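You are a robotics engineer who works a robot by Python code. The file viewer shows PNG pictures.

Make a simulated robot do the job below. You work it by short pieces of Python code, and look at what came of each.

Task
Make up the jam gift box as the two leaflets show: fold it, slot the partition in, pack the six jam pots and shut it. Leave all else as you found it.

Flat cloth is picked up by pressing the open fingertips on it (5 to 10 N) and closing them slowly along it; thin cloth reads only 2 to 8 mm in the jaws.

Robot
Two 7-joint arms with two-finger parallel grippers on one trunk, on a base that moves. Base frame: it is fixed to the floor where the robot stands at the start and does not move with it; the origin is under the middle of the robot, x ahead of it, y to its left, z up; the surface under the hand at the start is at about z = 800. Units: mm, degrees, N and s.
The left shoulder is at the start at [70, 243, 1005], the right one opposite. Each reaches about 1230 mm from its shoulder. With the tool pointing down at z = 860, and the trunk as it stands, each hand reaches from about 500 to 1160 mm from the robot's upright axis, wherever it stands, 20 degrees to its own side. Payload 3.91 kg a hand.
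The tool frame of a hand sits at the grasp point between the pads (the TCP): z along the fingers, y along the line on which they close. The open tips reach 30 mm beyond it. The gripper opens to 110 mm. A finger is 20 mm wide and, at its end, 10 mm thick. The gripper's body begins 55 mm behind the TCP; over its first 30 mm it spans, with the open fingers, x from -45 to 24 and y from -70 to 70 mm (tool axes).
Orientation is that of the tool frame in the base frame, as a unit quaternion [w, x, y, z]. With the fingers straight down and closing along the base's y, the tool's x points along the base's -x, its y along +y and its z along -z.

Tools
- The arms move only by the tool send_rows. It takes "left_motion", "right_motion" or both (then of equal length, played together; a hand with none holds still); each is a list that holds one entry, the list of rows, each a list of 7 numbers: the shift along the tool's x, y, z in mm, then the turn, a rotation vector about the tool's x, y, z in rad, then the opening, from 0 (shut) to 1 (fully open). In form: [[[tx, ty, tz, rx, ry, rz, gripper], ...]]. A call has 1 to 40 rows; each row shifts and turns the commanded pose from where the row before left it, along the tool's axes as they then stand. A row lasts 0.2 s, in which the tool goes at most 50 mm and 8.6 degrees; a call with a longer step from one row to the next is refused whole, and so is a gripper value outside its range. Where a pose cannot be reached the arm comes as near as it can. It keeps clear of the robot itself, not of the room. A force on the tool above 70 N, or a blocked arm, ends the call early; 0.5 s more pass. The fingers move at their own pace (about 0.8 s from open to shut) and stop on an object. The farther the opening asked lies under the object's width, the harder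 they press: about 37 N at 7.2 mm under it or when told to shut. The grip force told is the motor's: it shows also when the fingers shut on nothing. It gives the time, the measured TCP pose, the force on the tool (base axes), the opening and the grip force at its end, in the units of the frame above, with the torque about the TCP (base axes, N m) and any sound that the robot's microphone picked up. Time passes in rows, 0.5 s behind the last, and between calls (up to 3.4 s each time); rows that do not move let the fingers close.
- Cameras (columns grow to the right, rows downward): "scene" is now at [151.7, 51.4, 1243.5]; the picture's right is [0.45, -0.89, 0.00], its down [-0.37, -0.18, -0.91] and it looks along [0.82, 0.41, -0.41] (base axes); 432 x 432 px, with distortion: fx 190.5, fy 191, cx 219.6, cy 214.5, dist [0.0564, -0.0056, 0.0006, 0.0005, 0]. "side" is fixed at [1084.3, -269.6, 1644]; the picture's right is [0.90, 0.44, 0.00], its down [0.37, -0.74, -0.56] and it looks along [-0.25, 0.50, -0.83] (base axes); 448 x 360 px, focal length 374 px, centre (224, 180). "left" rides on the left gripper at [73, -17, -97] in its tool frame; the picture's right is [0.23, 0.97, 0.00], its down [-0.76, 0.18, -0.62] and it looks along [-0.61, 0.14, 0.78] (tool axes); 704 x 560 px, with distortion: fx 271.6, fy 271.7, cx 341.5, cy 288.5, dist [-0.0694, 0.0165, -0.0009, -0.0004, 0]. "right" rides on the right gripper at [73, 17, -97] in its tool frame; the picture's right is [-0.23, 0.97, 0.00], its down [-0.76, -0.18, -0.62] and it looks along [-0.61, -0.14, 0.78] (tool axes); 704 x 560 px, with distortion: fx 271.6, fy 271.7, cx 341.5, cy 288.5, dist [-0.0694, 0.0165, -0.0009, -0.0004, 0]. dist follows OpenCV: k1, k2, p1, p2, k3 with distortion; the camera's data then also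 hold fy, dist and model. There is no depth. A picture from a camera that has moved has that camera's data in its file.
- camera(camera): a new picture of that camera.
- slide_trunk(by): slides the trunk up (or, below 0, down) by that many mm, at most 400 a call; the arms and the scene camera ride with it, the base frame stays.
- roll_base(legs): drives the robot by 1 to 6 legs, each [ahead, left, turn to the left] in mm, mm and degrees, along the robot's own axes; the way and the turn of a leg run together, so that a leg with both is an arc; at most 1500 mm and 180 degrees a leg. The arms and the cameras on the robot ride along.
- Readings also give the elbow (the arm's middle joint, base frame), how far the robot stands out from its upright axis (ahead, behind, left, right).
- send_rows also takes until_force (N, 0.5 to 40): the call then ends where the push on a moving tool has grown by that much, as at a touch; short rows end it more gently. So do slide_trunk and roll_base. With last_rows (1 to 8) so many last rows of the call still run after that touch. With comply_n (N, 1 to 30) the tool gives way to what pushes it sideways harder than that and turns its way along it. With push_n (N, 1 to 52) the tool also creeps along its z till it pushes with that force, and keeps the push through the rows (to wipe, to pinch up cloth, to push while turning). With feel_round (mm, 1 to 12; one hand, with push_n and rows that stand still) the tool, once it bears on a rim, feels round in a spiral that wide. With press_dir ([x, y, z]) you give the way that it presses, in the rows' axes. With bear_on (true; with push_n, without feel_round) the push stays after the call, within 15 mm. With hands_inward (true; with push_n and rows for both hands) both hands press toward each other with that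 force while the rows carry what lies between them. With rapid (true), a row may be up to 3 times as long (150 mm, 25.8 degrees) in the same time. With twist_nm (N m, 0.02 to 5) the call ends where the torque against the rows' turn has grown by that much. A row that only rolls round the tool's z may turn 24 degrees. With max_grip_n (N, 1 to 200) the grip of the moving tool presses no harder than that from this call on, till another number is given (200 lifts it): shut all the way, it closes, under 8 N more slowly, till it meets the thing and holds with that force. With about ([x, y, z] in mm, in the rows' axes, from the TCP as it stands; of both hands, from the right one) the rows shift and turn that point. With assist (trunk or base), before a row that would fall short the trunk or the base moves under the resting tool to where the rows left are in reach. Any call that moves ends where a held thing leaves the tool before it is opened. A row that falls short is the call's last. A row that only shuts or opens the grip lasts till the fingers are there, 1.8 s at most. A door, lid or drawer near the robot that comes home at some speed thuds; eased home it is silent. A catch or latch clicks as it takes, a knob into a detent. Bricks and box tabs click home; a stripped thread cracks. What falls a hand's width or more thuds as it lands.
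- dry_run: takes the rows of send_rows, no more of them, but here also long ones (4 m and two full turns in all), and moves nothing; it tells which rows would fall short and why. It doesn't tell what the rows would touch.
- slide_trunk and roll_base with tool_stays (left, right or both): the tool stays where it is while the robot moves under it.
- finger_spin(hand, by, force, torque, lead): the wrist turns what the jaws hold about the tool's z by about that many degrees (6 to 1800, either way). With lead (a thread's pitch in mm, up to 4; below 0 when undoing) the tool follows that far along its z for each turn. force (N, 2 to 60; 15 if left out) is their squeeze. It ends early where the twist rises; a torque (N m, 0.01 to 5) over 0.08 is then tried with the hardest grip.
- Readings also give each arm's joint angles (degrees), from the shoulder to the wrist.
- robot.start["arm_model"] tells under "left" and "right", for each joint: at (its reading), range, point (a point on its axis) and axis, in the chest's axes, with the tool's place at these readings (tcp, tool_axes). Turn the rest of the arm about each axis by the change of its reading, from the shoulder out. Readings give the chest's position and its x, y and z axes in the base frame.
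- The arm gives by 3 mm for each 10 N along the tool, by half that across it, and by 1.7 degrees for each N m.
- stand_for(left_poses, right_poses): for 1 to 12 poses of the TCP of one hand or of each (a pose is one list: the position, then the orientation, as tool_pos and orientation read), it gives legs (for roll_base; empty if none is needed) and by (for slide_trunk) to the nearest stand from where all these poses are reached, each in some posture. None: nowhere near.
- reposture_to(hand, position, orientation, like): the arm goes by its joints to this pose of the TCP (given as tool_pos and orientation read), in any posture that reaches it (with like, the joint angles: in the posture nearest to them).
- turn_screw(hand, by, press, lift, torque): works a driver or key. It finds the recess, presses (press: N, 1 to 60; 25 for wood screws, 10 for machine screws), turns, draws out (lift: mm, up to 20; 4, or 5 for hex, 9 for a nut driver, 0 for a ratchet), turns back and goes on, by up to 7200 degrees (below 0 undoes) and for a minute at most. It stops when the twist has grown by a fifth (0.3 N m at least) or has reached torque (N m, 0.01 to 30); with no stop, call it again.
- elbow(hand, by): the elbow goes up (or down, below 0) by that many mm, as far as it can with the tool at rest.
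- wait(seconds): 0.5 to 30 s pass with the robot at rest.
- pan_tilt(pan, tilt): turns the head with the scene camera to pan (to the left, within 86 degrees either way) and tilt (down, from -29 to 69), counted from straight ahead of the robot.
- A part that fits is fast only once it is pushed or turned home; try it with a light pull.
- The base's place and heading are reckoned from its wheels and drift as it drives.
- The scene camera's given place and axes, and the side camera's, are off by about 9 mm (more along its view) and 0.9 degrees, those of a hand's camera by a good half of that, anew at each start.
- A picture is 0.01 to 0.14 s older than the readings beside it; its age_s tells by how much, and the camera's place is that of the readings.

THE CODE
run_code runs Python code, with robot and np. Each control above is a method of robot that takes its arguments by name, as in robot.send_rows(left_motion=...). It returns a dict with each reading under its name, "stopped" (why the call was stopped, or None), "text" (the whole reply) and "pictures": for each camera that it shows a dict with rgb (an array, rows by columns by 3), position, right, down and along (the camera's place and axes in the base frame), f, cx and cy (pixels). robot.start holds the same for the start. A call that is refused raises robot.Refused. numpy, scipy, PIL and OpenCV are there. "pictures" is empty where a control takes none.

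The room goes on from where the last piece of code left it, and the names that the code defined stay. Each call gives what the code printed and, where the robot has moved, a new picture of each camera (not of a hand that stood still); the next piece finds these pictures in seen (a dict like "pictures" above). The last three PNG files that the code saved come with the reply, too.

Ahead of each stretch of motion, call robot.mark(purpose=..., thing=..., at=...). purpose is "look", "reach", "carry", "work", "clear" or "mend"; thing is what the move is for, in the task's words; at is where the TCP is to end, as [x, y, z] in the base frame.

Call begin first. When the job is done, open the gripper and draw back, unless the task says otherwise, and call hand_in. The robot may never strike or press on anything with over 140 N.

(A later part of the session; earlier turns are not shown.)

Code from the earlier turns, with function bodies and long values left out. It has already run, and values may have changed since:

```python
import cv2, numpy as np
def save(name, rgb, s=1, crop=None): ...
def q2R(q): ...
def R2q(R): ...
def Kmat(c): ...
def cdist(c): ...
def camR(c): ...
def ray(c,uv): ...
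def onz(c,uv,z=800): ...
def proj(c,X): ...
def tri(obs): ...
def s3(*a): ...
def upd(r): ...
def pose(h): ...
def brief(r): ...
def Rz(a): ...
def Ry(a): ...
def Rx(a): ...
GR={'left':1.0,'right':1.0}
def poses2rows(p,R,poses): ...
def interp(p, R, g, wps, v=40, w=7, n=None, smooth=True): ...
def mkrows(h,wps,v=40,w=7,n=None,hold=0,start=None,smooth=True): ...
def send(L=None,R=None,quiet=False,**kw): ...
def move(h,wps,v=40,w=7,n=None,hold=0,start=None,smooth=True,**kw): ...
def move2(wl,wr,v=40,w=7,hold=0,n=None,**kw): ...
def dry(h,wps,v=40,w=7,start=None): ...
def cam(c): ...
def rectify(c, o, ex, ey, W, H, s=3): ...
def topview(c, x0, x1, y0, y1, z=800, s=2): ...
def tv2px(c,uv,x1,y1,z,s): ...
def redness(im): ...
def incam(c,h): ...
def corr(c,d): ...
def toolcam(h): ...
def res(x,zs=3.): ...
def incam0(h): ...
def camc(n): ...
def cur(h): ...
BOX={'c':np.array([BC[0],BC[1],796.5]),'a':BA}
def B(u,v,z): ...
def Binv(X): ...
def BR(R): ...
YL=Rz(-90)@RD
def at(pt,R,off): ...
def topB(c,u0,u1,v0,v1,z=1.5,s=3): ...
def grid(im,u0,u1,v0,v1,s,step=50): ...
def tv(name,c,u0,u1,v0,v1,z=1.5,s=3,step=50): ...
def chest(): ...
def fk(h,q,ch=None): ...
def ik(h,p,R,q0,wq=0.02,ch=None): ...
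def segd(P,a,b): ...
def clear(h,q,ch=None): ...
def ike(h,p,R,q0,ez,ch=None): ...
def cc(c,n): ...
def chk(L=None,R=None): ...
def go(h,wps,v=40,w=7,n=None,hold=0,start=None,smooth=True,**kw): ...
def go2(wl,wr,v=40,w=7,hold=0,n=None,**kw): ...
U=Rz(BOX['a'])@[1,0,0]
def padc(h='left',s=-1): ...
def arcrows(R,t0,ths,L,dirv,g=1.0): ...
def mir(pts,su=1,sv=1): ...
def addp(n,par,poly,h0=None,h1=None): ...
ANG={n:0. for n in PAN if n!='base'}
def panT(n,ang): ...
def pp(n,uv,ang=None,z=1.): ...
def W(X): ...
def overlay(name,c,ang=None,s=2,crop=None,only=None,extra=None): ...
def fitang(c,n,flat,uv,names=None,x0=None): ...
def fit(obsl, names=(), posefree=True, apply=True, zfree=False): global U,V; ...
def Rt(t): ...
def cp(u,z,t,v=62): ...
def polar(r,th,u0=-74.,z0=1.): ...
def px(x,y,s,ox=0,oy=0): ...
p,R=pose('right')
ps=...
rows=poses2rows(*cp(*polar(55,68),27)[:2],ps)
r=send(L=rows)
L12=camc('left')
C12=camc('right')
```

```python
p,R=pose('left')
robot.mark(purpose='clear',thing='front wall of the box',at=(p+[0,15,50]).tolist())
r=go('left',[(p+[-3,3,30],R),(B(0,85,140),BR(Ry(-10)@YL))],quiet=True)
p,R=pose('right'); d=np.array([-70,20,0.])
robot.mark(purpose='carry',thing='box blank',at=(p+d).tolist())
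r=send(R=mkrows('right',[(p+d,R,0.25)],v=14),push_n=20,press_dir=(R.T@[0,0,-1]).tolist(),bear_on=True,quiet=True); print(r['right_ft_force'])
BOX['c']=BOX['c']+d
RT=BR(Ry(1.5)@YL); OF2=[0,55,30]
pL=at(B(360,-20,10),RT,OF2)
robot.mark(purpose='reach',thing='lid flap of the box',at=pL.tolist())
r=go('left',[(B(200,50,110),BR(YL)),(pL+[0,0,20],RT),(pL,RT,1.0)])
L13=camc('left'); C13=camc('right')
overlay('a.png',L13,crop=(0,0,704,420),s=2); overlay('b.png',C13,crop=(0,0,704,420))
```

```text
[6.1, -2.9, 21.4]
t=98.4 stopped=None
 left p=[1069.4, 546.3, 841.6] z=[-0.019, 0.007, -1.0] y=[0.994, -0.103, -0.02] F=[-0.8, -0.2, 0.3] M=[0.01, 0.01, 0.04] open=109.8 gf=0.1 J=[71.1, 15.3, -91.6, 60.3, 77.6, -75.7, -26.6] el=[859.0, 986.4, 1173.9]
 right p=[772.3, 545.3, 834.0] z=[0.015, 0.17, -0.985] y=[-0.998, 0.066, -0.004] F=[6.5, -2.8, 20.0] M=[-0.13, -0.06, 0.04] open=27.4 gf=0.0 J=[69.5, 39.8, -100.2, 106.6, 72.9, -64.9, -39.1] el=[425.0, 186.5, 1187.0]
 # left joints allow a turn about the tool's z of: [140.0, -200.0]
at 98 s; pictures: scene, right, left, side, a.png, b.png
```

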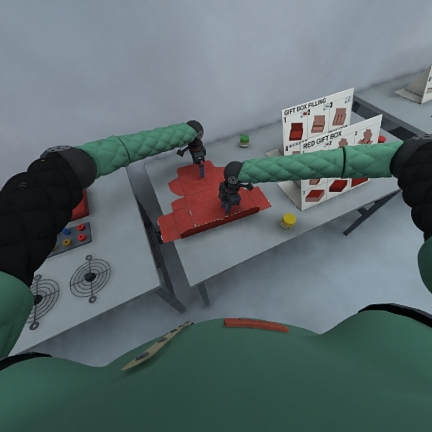

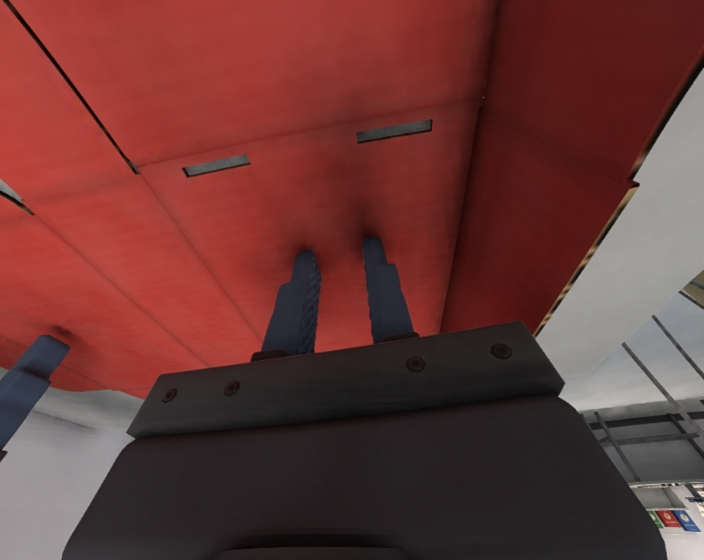

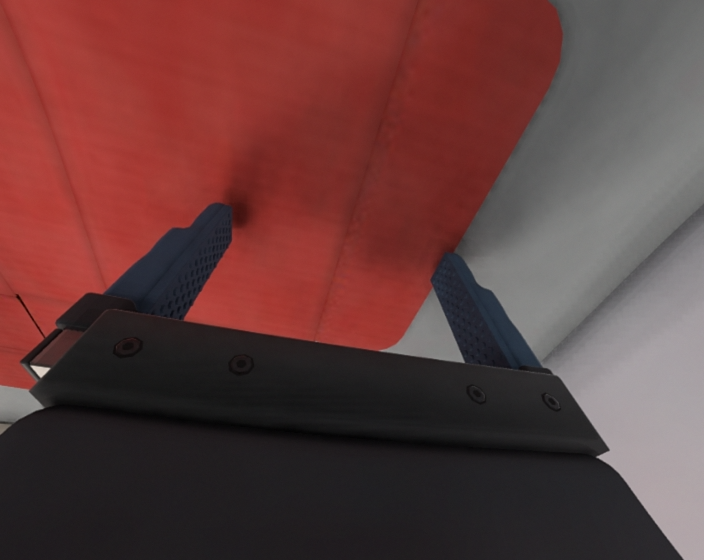

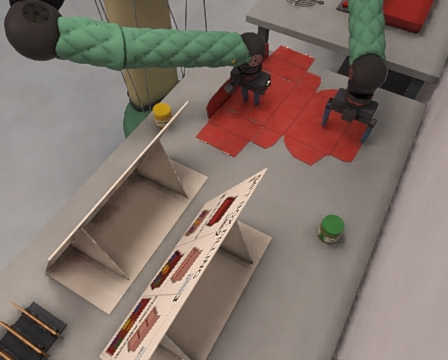

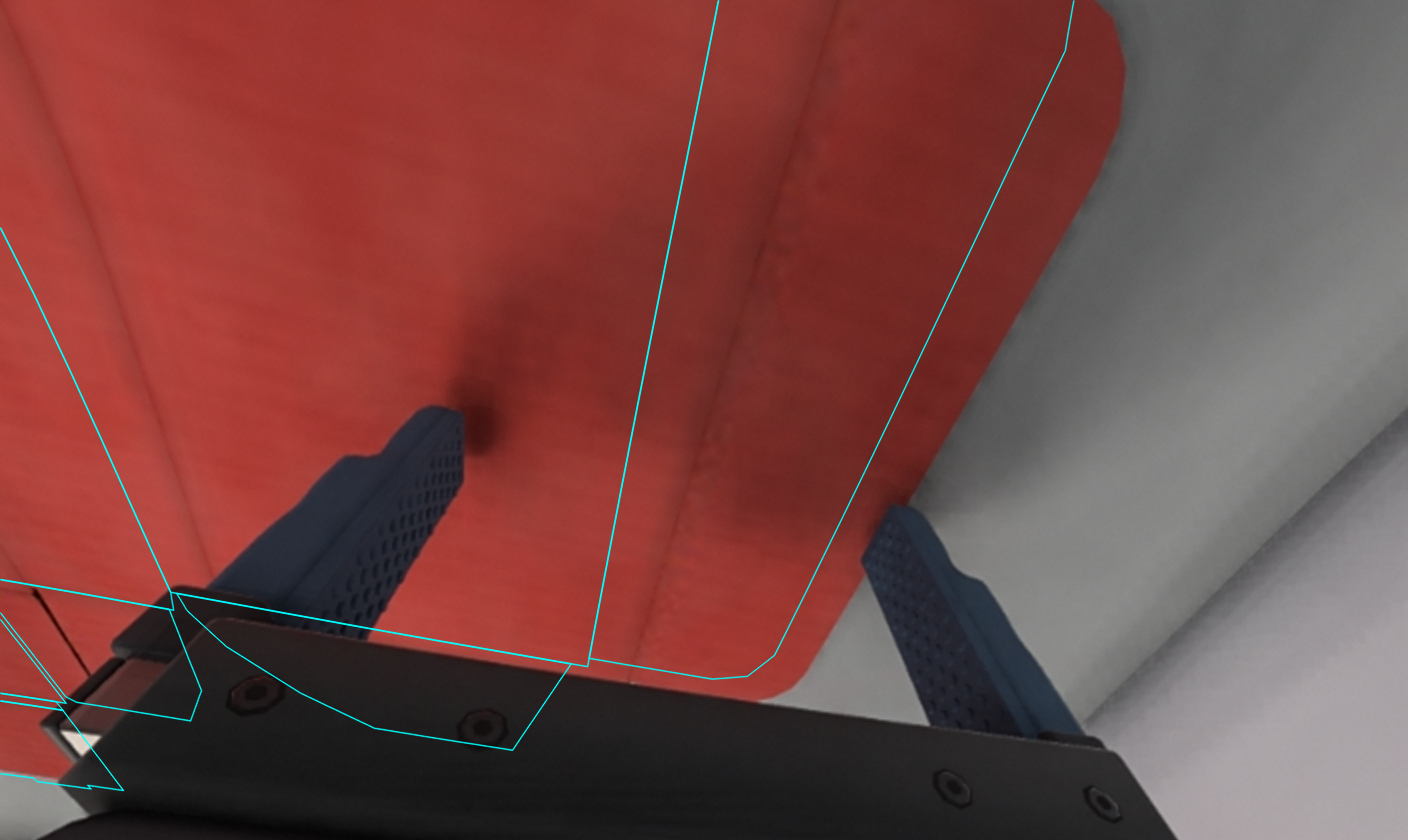

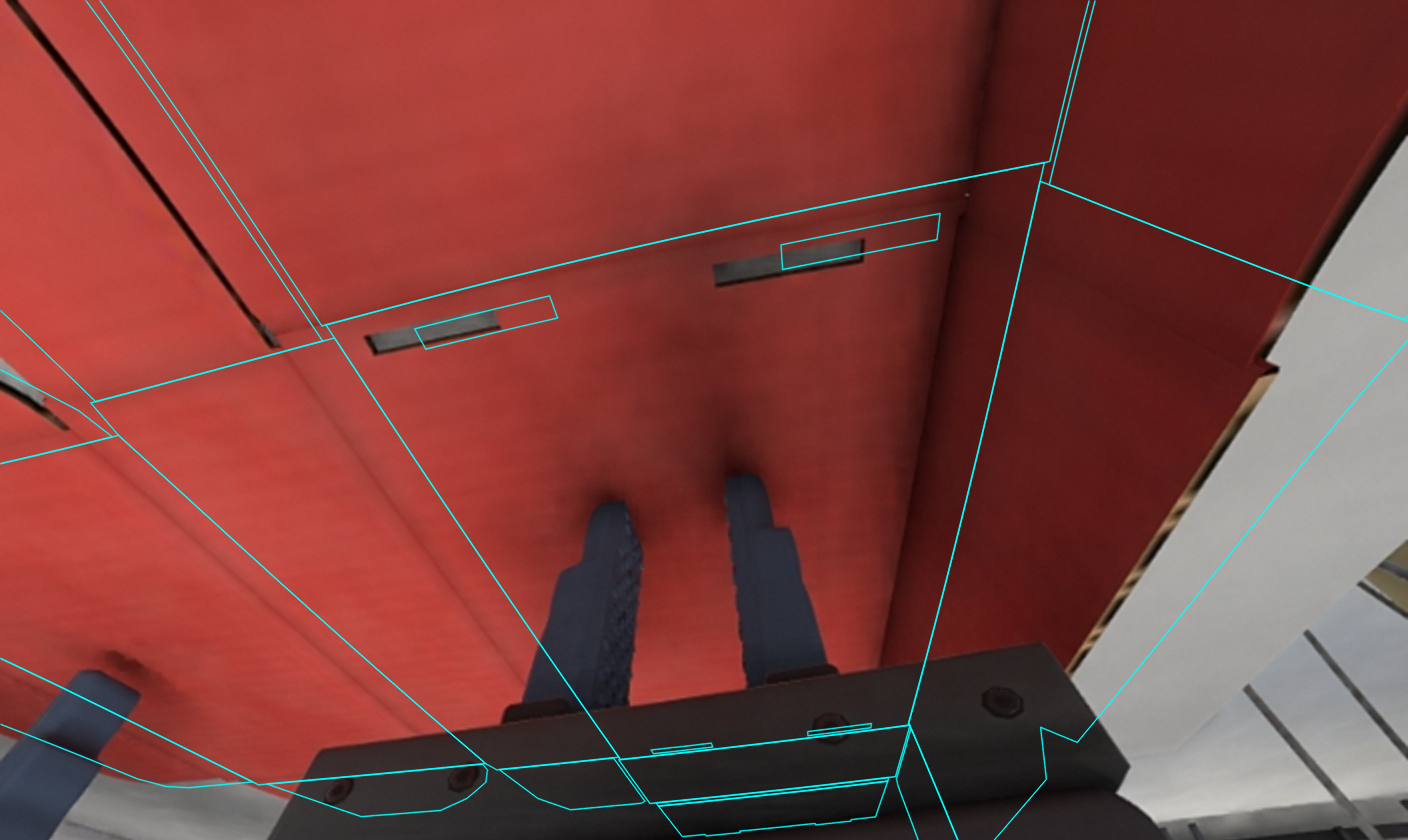

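```python
fit([(C13,'base',(54,-111),px(364,335,2)),(C13,'base',(23.5,-111),px(493,307,2)),(C13,'base',(-23.5,-111),px(712,263,2)),(C13,'base',(-54,-111),px(865,237,2)),(C13,'front',(-142,-113),px(1276,372,2)),(C13,'lid',(145,-104),px(68,428,2)),(L13,'lid',(145,-104),px(215,600,2))][:6],['front'])
tv('a.png',L13,200,400,-130,130,2,4,25)
print(Binv(pose('right')[0]),padc('left',1))
```

```text
shift [16.01 -1.36 -1.62 -0.  ] {'front': 84.1} res [0.8 0.1 1.2 1.  0.4 3.2]
[ -3.56 -51.23  33.  ] [345.12  -9.74   9.51]
at 98 s; pictures: a.png
```

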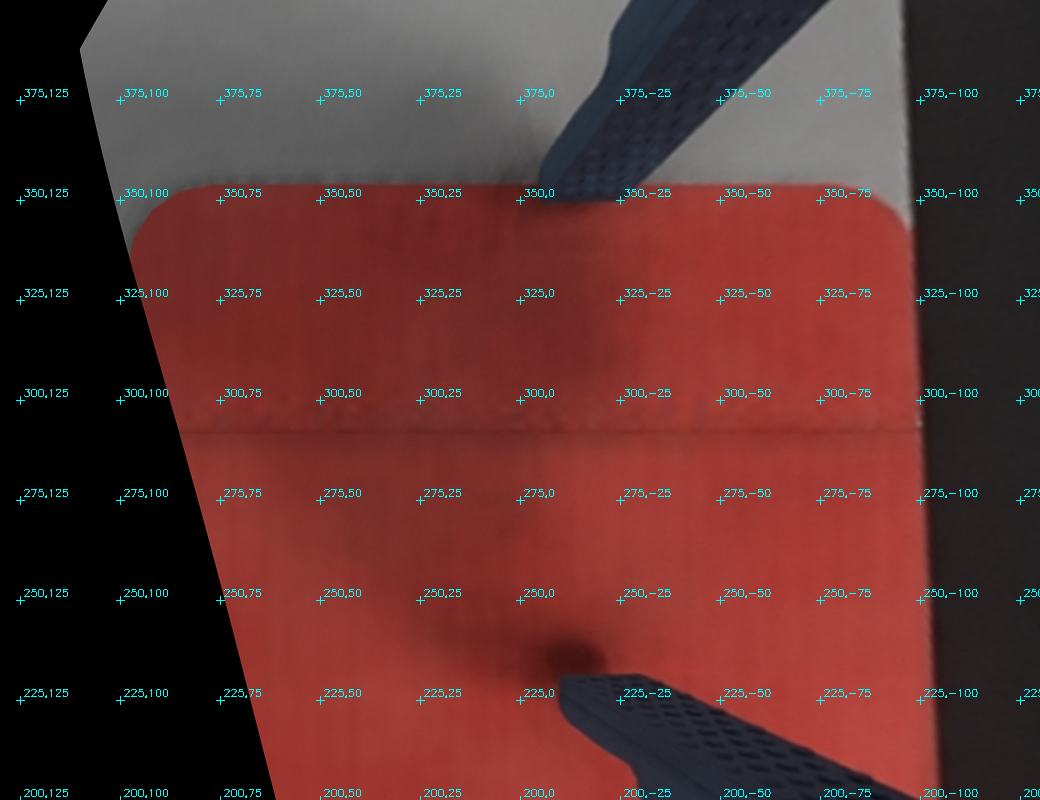

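```python
RT=BR(Ry(1.5)@YL)
pL=at(B(357.5,-25,3),RT,OF2)
robot.mark(purpose='reach',thing='lid flap of the box',at=at(B(354,-25,0),RT,OF2).tolist())
p,R=pose('right')
r=send(R=[[0,0,0,0,0,0,0.25]]*4,push_n=45,press_dir=(R.T@[0,0,-1]).tolist(),bear_on=True,quiet=True); print(r['right_ft_force'])
r=go('left',[(pL+[0,0,5],RT),(pL,RT)],v=12,quiet=True); print(padc('left',1))
r=move('left',[(pL-[0,0,8],RT)],v=1.5,smooth=False,until_force=2,start=(pL,RT),quiet=True); print(r['stopped'],padc('left',1),padc('left',-1))
p,R=pose('left')
r=move('left',[(p-8*U,R)],v=1.5,smooth=False,until_force=3,quiet=True); print(r['stopped'],padc('left',1))
pT0,R=pose('left')
r=send(L=poses2rows(pT0,R,[(pT0-2.5*U,R,1),(pT0-4.5*U,R,1),(pT0-4.5*U,R,1),(pT0-4.5*U,R,1)])); print(padc('left',1))
```

```text
[-0.4, -0.7, 46.4]
[358.92 -24.8    2.7 ]
stopped in row 5 (left hand): the force on the tool changed by as much as was asked; the commanded pose now lies on the row's line, as far along as the tool got [358.32 -23.73  -0.63] [248.58 -24.61   2.66]
stopped in row 4 (left hand): the force on the tool changed by as much as was asked; the commanded pose now lies on the row's line, as far along as the tool got [354.47 -24.84  -1.5 ]
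t=104.7 stopped=None
 left p=[1075.0, 533.9, 833.1] z=[-0.017, -0.005, -1.0] y=[0.992, -0.127, -0.017] F=[13.3, -3.1, -1.1] M=[-0.01, -0.41, -0.12] open=109.9 gf=0.8 J=[70.8, 12.8, -91.8, 55.7, 78.4, -74.5, -30.3] el=[853.0, 964.6, 1172.5]
 right p=[772.2, 545.5, 833.8] z=[0.011, 0.166, -0.986] y=[-0.998, 0.062, -0.0] F=[-1.8, -1.0, 47.0] M=[-0.26, 0.11, 0.07] open=27.4 gf=0.1 J=[69.3, 39.6, -100.1, 106.2, 73.2, -65.2, -39.5] el=[423.3, 184.5, 1189.3]
 # left_mean force: [13.33, -4.07, -0.42]
 # right_mean force: [-3.1, -0.89, 47.33]
 # left joints allow a turn about the tool's z of: [140.0, -210.0]
[352.47 -22.95   1.19]
at 105 s; pictures: scene, left, side
```

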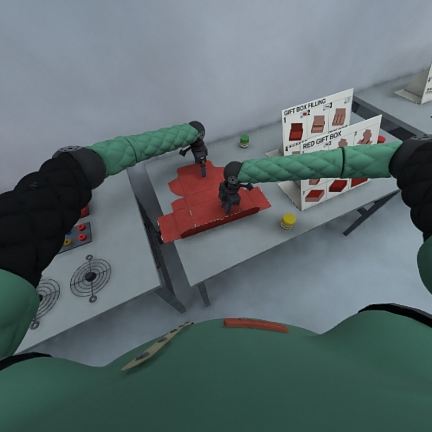

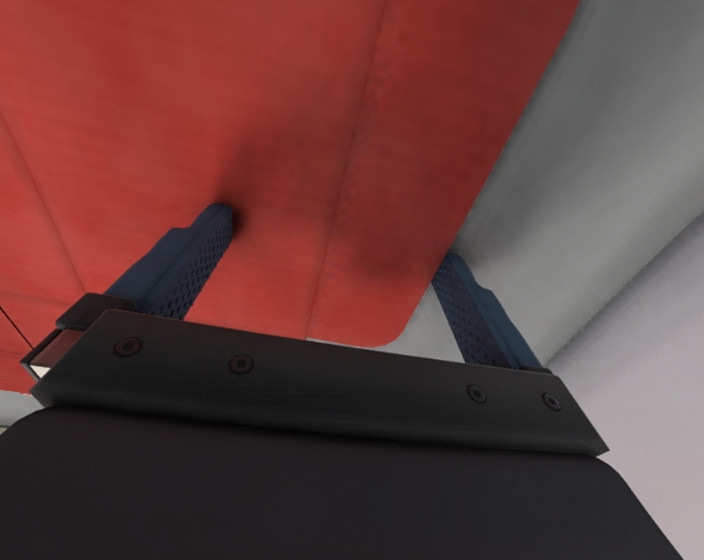

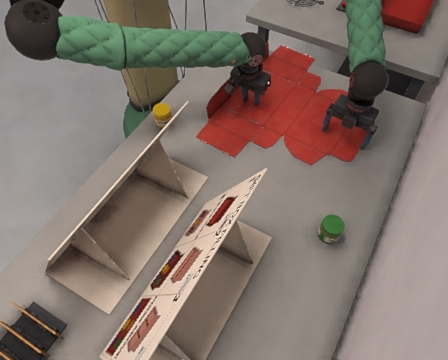

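```python
def cq(u,z,t,v=-24.8,o=110.):
    Rr=BR(Ry(t)@YL); return (at(B(u,v,z),Rr,[0,o/2,30]),Rr,o/110)
c0_=Binv(pT0+R@np.array(OF2)); print(c0_)
uh=c0_[0]-62; zb=c0_[2]
path=[]
for th,d,t in((4,4.8,1.5),(10,5,2),(17,5.2,4),(24,5.4,6),(31,5.6,9),(38,6,12),(44,7,15),(49,8.5,18)):
    a=np.radians(th); path.append((uh+(62-d)*np.cos(a)+1.0*np.sin(a),zb+(62-0.5*d)*np.sin(a),t))
for th,rr,t in((55,53,20),(62,50,22),(68,48,22)):
    a=np.radians(th); path.append((uh+rr*np.cos(a),zb+1+rr*np.sin(a),t))
print(np.array(path))
ps=[cq(*x,v=c0_[1]) for x in path]
rows=poses2rows(pT0-4.5*U,R,ps)
print(robot.dry_run(left_motion=[rows])['text'])
```

```text
[354.57 -24.84  -1.5 ]
[[349.7    2.65   1.5 ]
 [348.88   8.83   2.  ]
 [347.18  15.86   4.  ]
 [344.68  22.62   6.  ]
 [341.43  28.99   9.  ]
 [337.31  34.82  12.  ]
 [332.83  39.13  15.  ]
 [328.42  42.08  18.  ]
 [322.97  42.91  20.  ]
 [316.04  43.64  22.  ]
 [310.55  44.    22.  ]]
every row is in reach
at 105 s; pictures: scene, side
```

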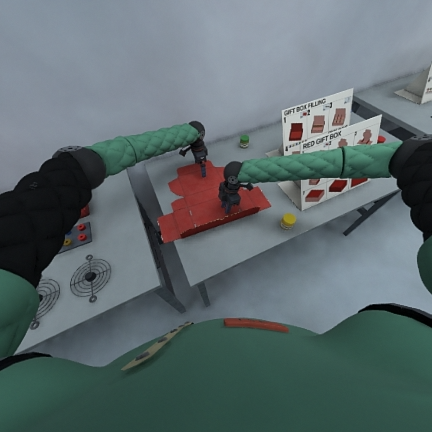

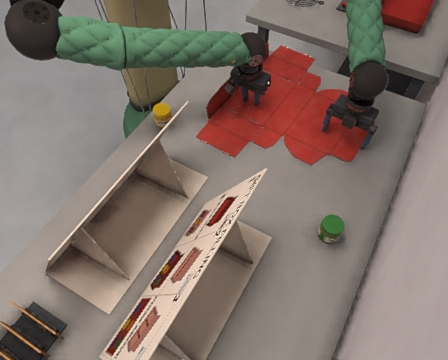

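```python
path=[]
for th,d,t in((4,4.8,1.5),(10,5,2),(17,5.2,3),(24,5.4,4),(31,5.4,6),(38,5.4,8),(45,5.4,10),(51,5.4,12)):
    a=np.radians(th); path.append((uh+(62-d)*np.cos(a)+1.0*np.sin(a),zb+(62-0.5*d)*np.sin(a),t))
path+=[(341,46,13),(354,36,14),(361,20,15),(361,7,15)]
ps=[cq(*x,v=c0_[1]) for x in path]
rows=poses2rows(pT0-4.5*U,R,ps); chk(L=rows)
robot.mark(purpose='work',thing='lid flap of the box',at=ps[-1][0].tolist())
r=send(L=rows); print(padc('left',1))
L14=camc('left'); C14=camc('right'); D14=camc('side')
overlay('a.png',L14,crop=(0,0,704,420),s=2); overlay('b.png',C14,crop=(0,0,704,420))
```

```text
t=106.4 stopped=stopped in row 7 (right hand): the force on the tool passed its limit at 118 N (the readings are from after the stop); the commanded pose is now the measured one
 left p=[1073.5, 533.8, 864.8] z=[-0.061, 0.003, -0.998] y=[0.99, -0.128, -0.061] F=[-0.1, -0.2, -0.9] M=[-0.01, -0.02, -0.04] open=109.8 gf=0.2 J=[72.0, 14.2, -89.9, 58.4, 80.0, -78.3, -29.9] el=[858.9, 976.5, 1184.4]
 right p=[771.1, 544.7, 833.7] z=[0.005, 0.163, -0.987] y=[-0.998, 0.061, 0.005] F=[0.8, -1.5, 3.1] M=[-0.07, -0.03, -0.03] open=27.5 gf=0.1 J=[69.5, 39.8, -100.1, 106.8, 73.1, -65.7, -39.2] el=[427.2, 179.7, 1188.4]
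 # left joints allow a turn about the tool's z of: [140.0, -200.0]
 # stops so far: 1, the hardest at 118 N
 # stopped in row 7 (right hand): the force on the tool passed its limit at 118 N (the readings are from after the stop); the commanded pose is now the measured one
[349.54 -23.29  30.53]
at 106 s; hardest force stop 118 N; pictures: scene, left, side, a.png, b.png
```

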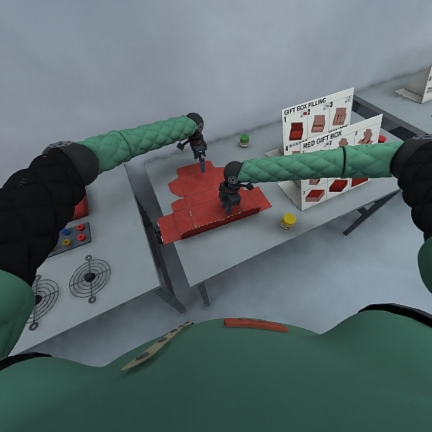

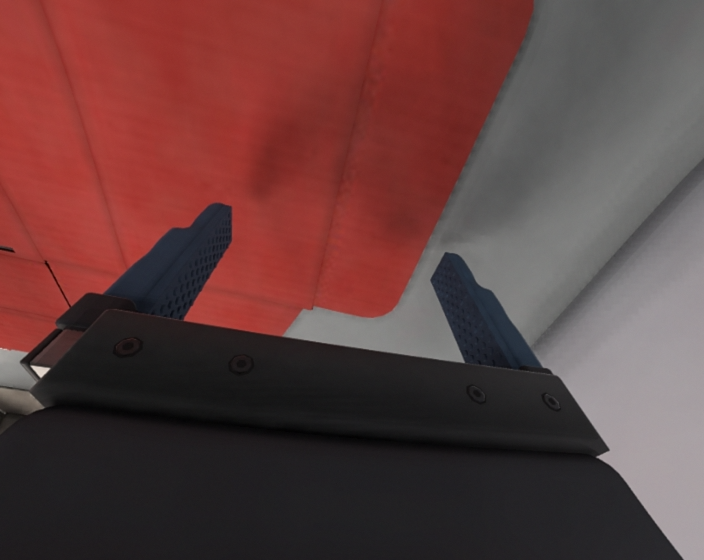

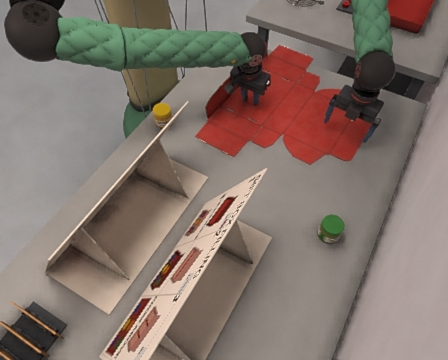

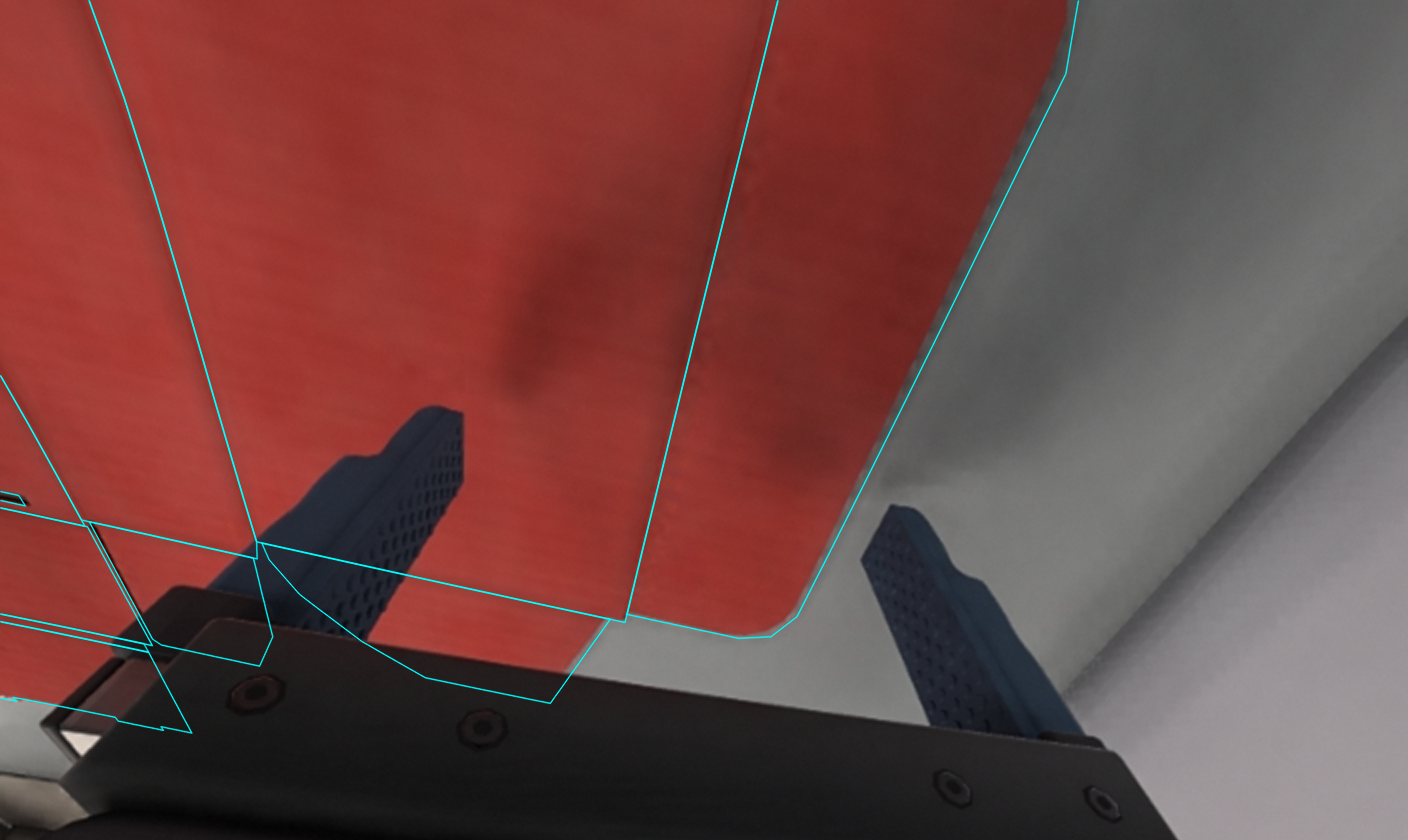

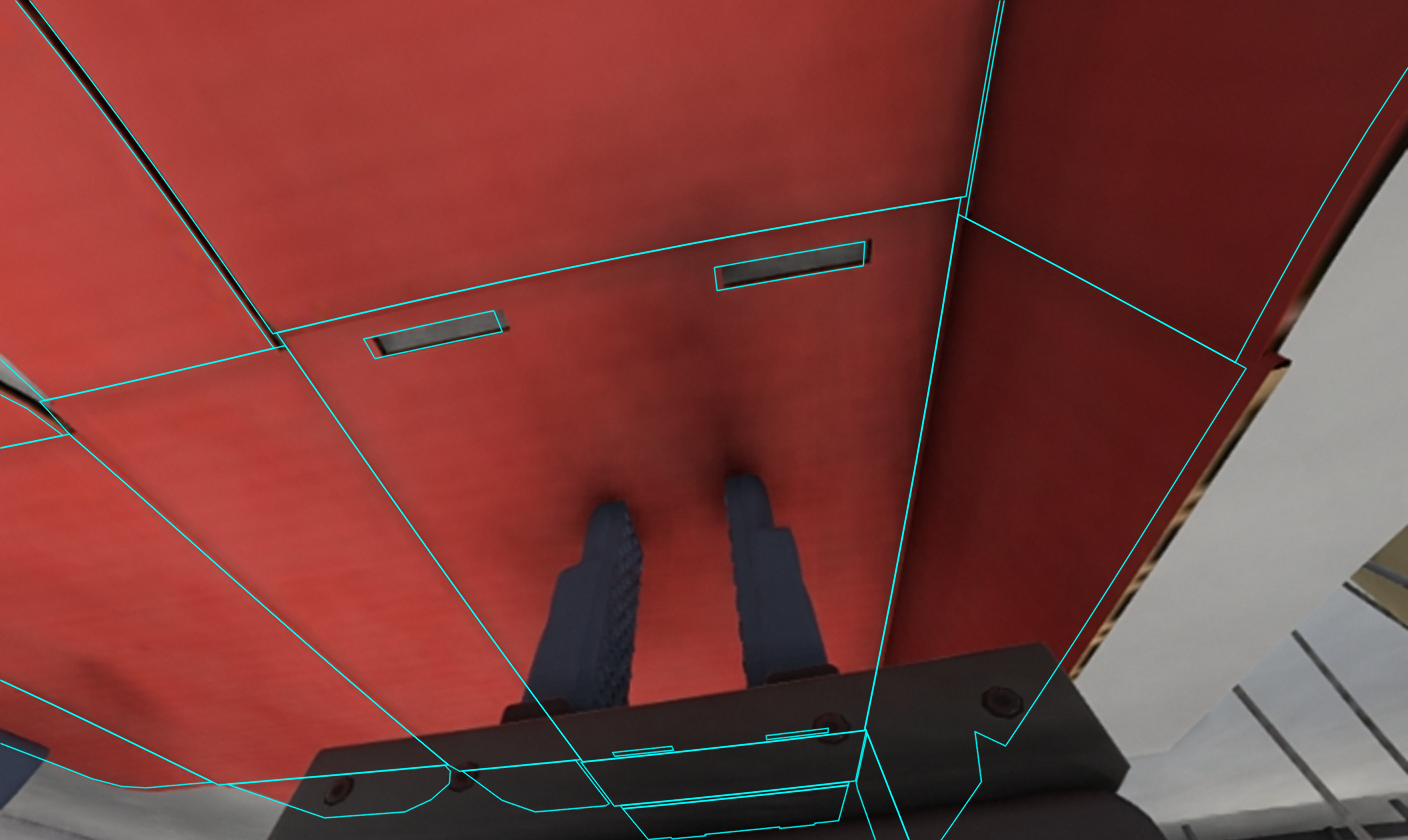

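```python
print(r['text'])
save('a.png',D14['rgb'],8,(270,70,400,180))
tv('b.png',L14,130,400,-170,130,2,4,25)
```

```text
time: 106.4
left_tool_pos: [1073.5, 533.8, 864.8]
left_orientation: [-0.021, 0.751, 0.66, -0.022]
left_ft_force: [-0.1, -0.2, -0.9]
left_moment: [-0.01, -0.02, -0.04]
left_opening: 109.8
left_gripper_force: 0.2
left_joint angles: [72.0, 14.2, -89.9, 58.4, 80.0, -78.3, -29.9]
left_elbow: [858.9, 976.5, 1184.4]
right_tool_pos: [771.1, 544.7, 833.7]
right_orientation: [0.058, -0.683, 0.726, 0.058]
right_ft_force: [0.8, -1.5, 3.1]
right_moment: [-0.07, -0.03, -0.03]
right_opening: 27.5
right_gripper_force: 0.1
right_joint angles: [69.5, 39.8, -100.1, 106.8, 73.1, -65.7, -39.2]
right_elbow: [427.2, 179.7, 1188.4]
left joints allow a turn about the tool's z of: [140.0, -200.0]
trunk travel left (down, up): [-795.0, 145.0]
robot x, y, heading: [196.0, 883.9, -22.3]
stands out: [1019.0, 270.0, 421.0, 647.0]
chest position: [209.9, 876.1, 1347.8]
chest axes: [[0.9242, -0.3818, -0.0115], [0.3818, 0.9242, 0.0016], [0.01, -0.0059, 0.9999]]
head pan, tilt: [-5.9, 54.9]
stops so far: 1, the hardest at 118 N
stopped in row 7 (right hand): the force on the tool passed its limit at 118 N (the readings are from after the stop); the commanded pose is now the measured one
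at 106 s; pictures: a.png, b.png
```

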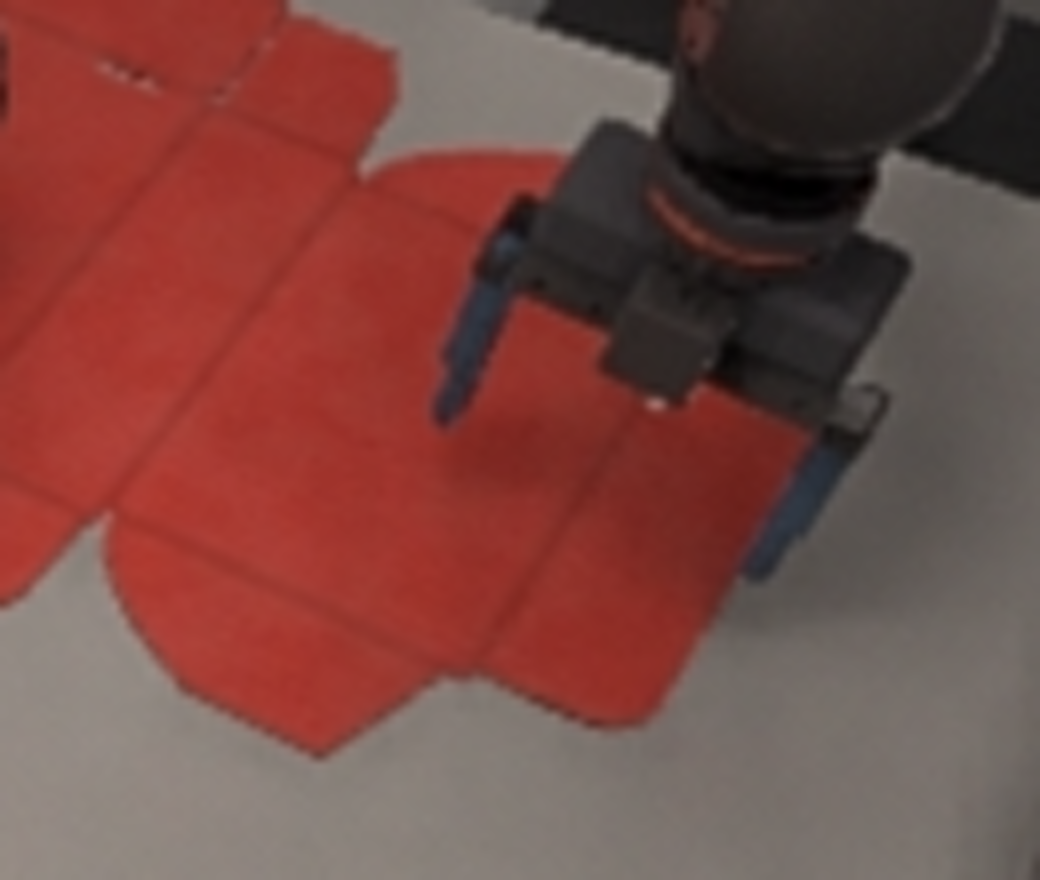

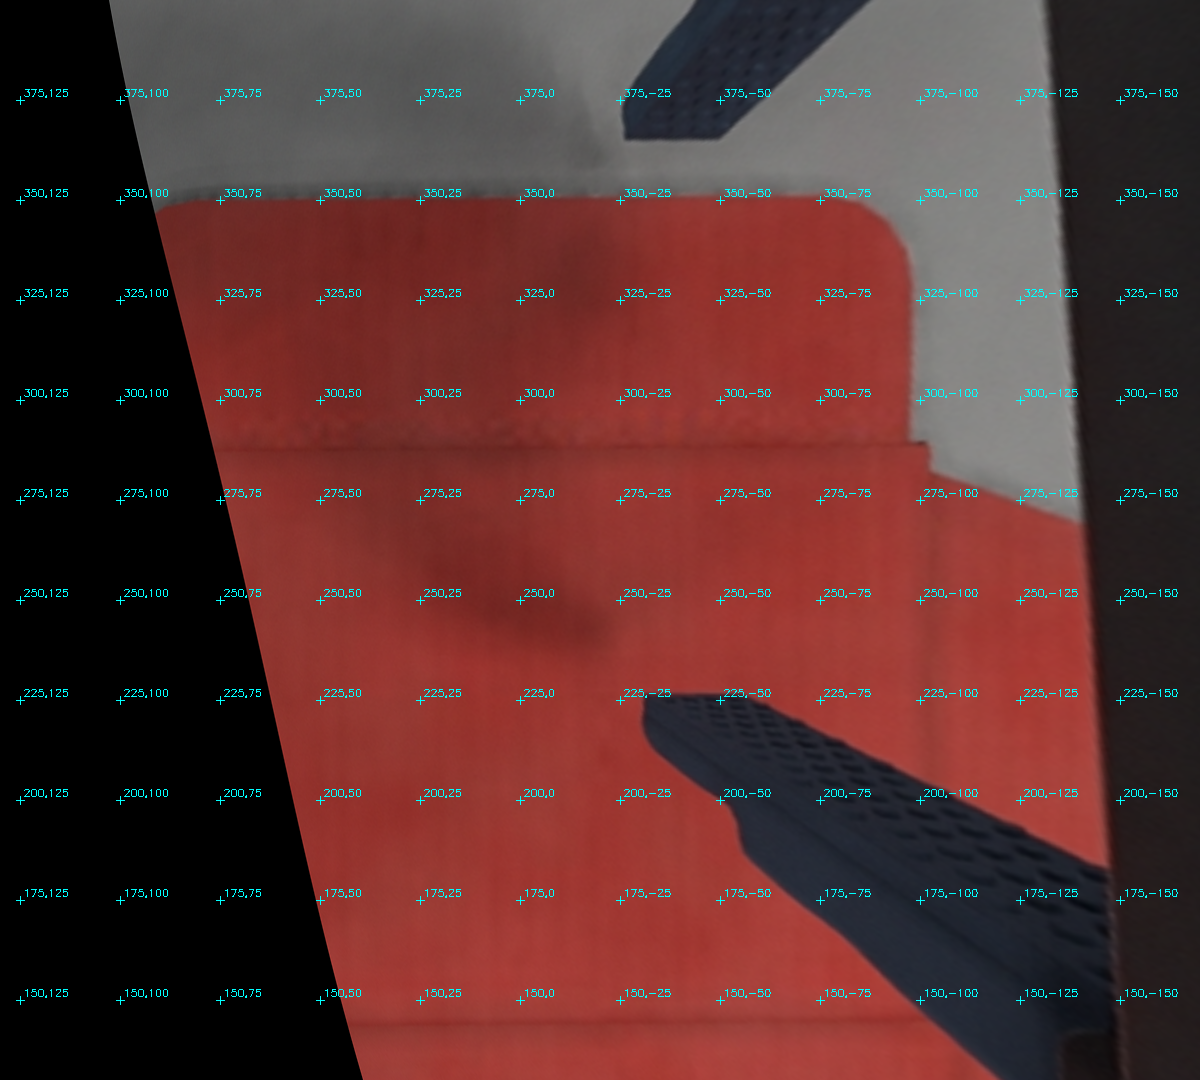

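```python
BOX['c']=B(-1.5,0,0)
GR['right']=0.25
p,R=pose('right')
robot.mark(purpose='reach',thing='lid of the box',at=B(322,-113,31).tolist())
RS=BR(YL)
pS=at(B(322,-114,5),RS,[0,0,30])
r=go('left',[(pS+[0,5,18],RS,0.1),(pS,RS,0.0)],v=22,quiet=True,hold=1); print(Binv(pose('left')[0]),r['left_opening'])
r=move('left',[(pS-[0,0,10],RS)],v=1.5,smooth=False,until_force=2,start=(pS,RS),quiet=True); print(r['stopped'],Binv(pose('left')[0]))
r=send(R=[[0,0,0,0,0,0,0.25]]*2,push_n=6,press_dir=(R.T@[0,0,-1]).tolist(),bear_on=True,quiet=True); print(r['right_ft_force'])
L15=camc('left'); tv('a.png',L15,200,400,-170,50,2,4,25)
```

```text
[ 322.33 -111.73   35.8 ] 0.0
stopped in row 7 (left hand): the force on the tool changed by as much as was asked; the commanded pose now lies on the row's line, as far along as the tool got [ 322.2  -112.25   28.1 ]
[-0.3, 3.1, 9.0]
at 110 s; pictures: scene, left, side, a.png
```

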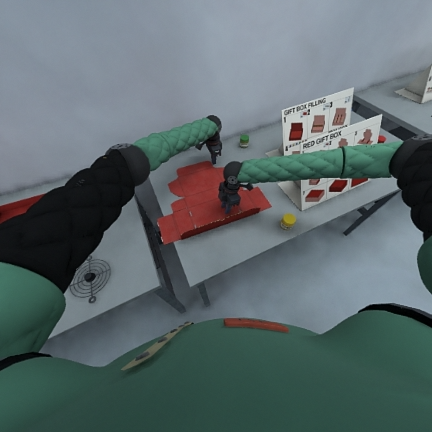

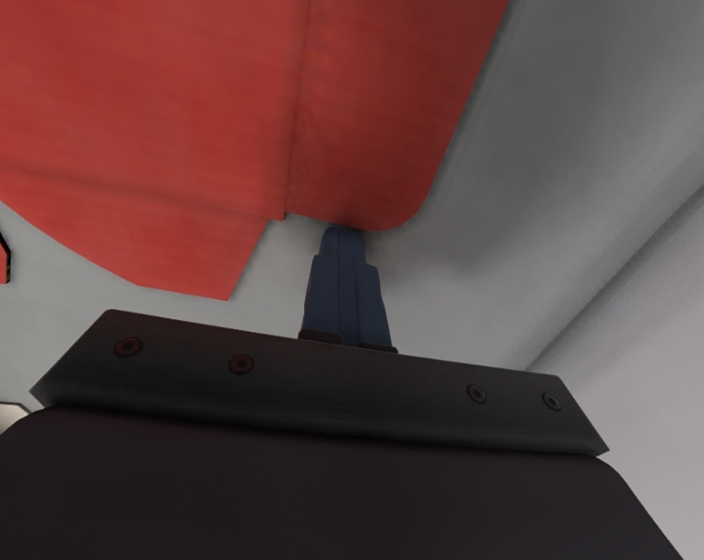

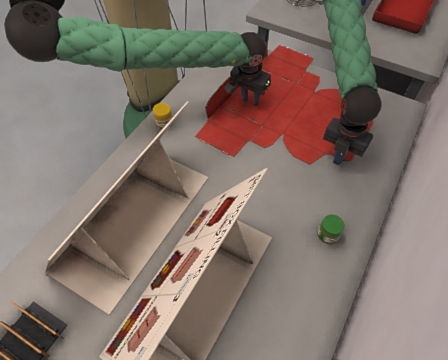

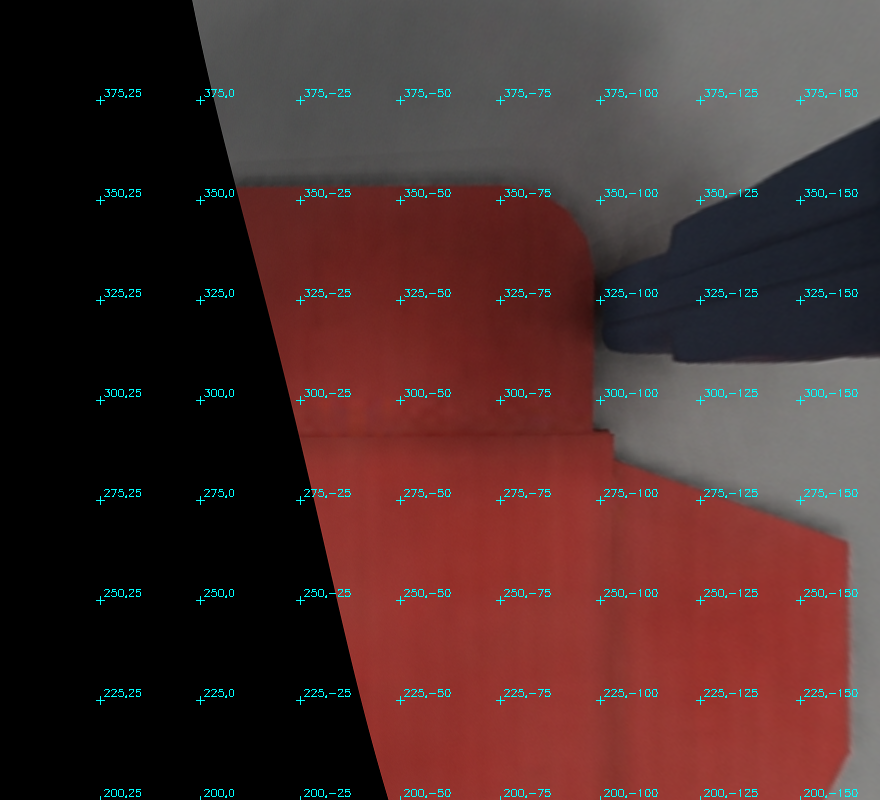

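```python
p,R=pose('left'); piv=B(-2,-55,0); piv[2]=p[2]
angs=np.array([0,0,0.8,2.2,4.2,6.7,9.5,12.5,15.5,18.5,21.5,24.5,27.3,29.8,31.8,33.3,34.3])
ps=[(piv+Rz(a)@(p-piv),Rz(a)@R,0.) for a in angs]
rows=poses2rows(p,R,ps); chk(L=rows)
robot.mark(purpose='carry',thing='box blank',at=ps[-1][0].tolist())
r=send(L=rows,push_n=2)
piv[2]=801; BOX['c']=piv+Rz(33.7)@(BOX['c']-piv); BOX['a']+=33.7
L16=camc('left'); C16=camc('right'); D16=camc('side'); S16=camc('scene')
overlay('a.png',D16,crop=(150,20,448,220),s=4.5); overlay('b.png',C16,crop=(0,0,704,420))
```

```text
t=114.3 stopped=None
 left p=[1088.1, 637.9, 829.8] z=[-0.007, -0.0, -1.0] y=[0.892, 0.451, -0.007] F=[-0.4, -1.2, 2.8] M=[-0.03, -0.01, 0.02] open=0.0 gf=28.7 J=[66.2, 23.9, -84.5, 67.5, 71.4, -77.6, 3.7] el=[854.8, 1074.6, 1148.6]
 right p=[771.1, 545.5, 834.2] z=[0.006, 0.165, -0.986] y=[-0.998, 0.058, 0.003] F=[0.1, -0.8, 5.5] M=[-0.04, -0.02, -0.03] open=27.6 gf=0.0 J=[69.3, 39.8, -99.9, 106.6, 73.0, -65.5, -39.5] el=[426.7, 185.5, 1186.0]
 # left joints allow a turn about the tool's z of: [170.0, -210.0]
 # stops so far: 1, the hardest at 118 N
at 114 s; pictures: scene, left, side, a.png, b.png
```

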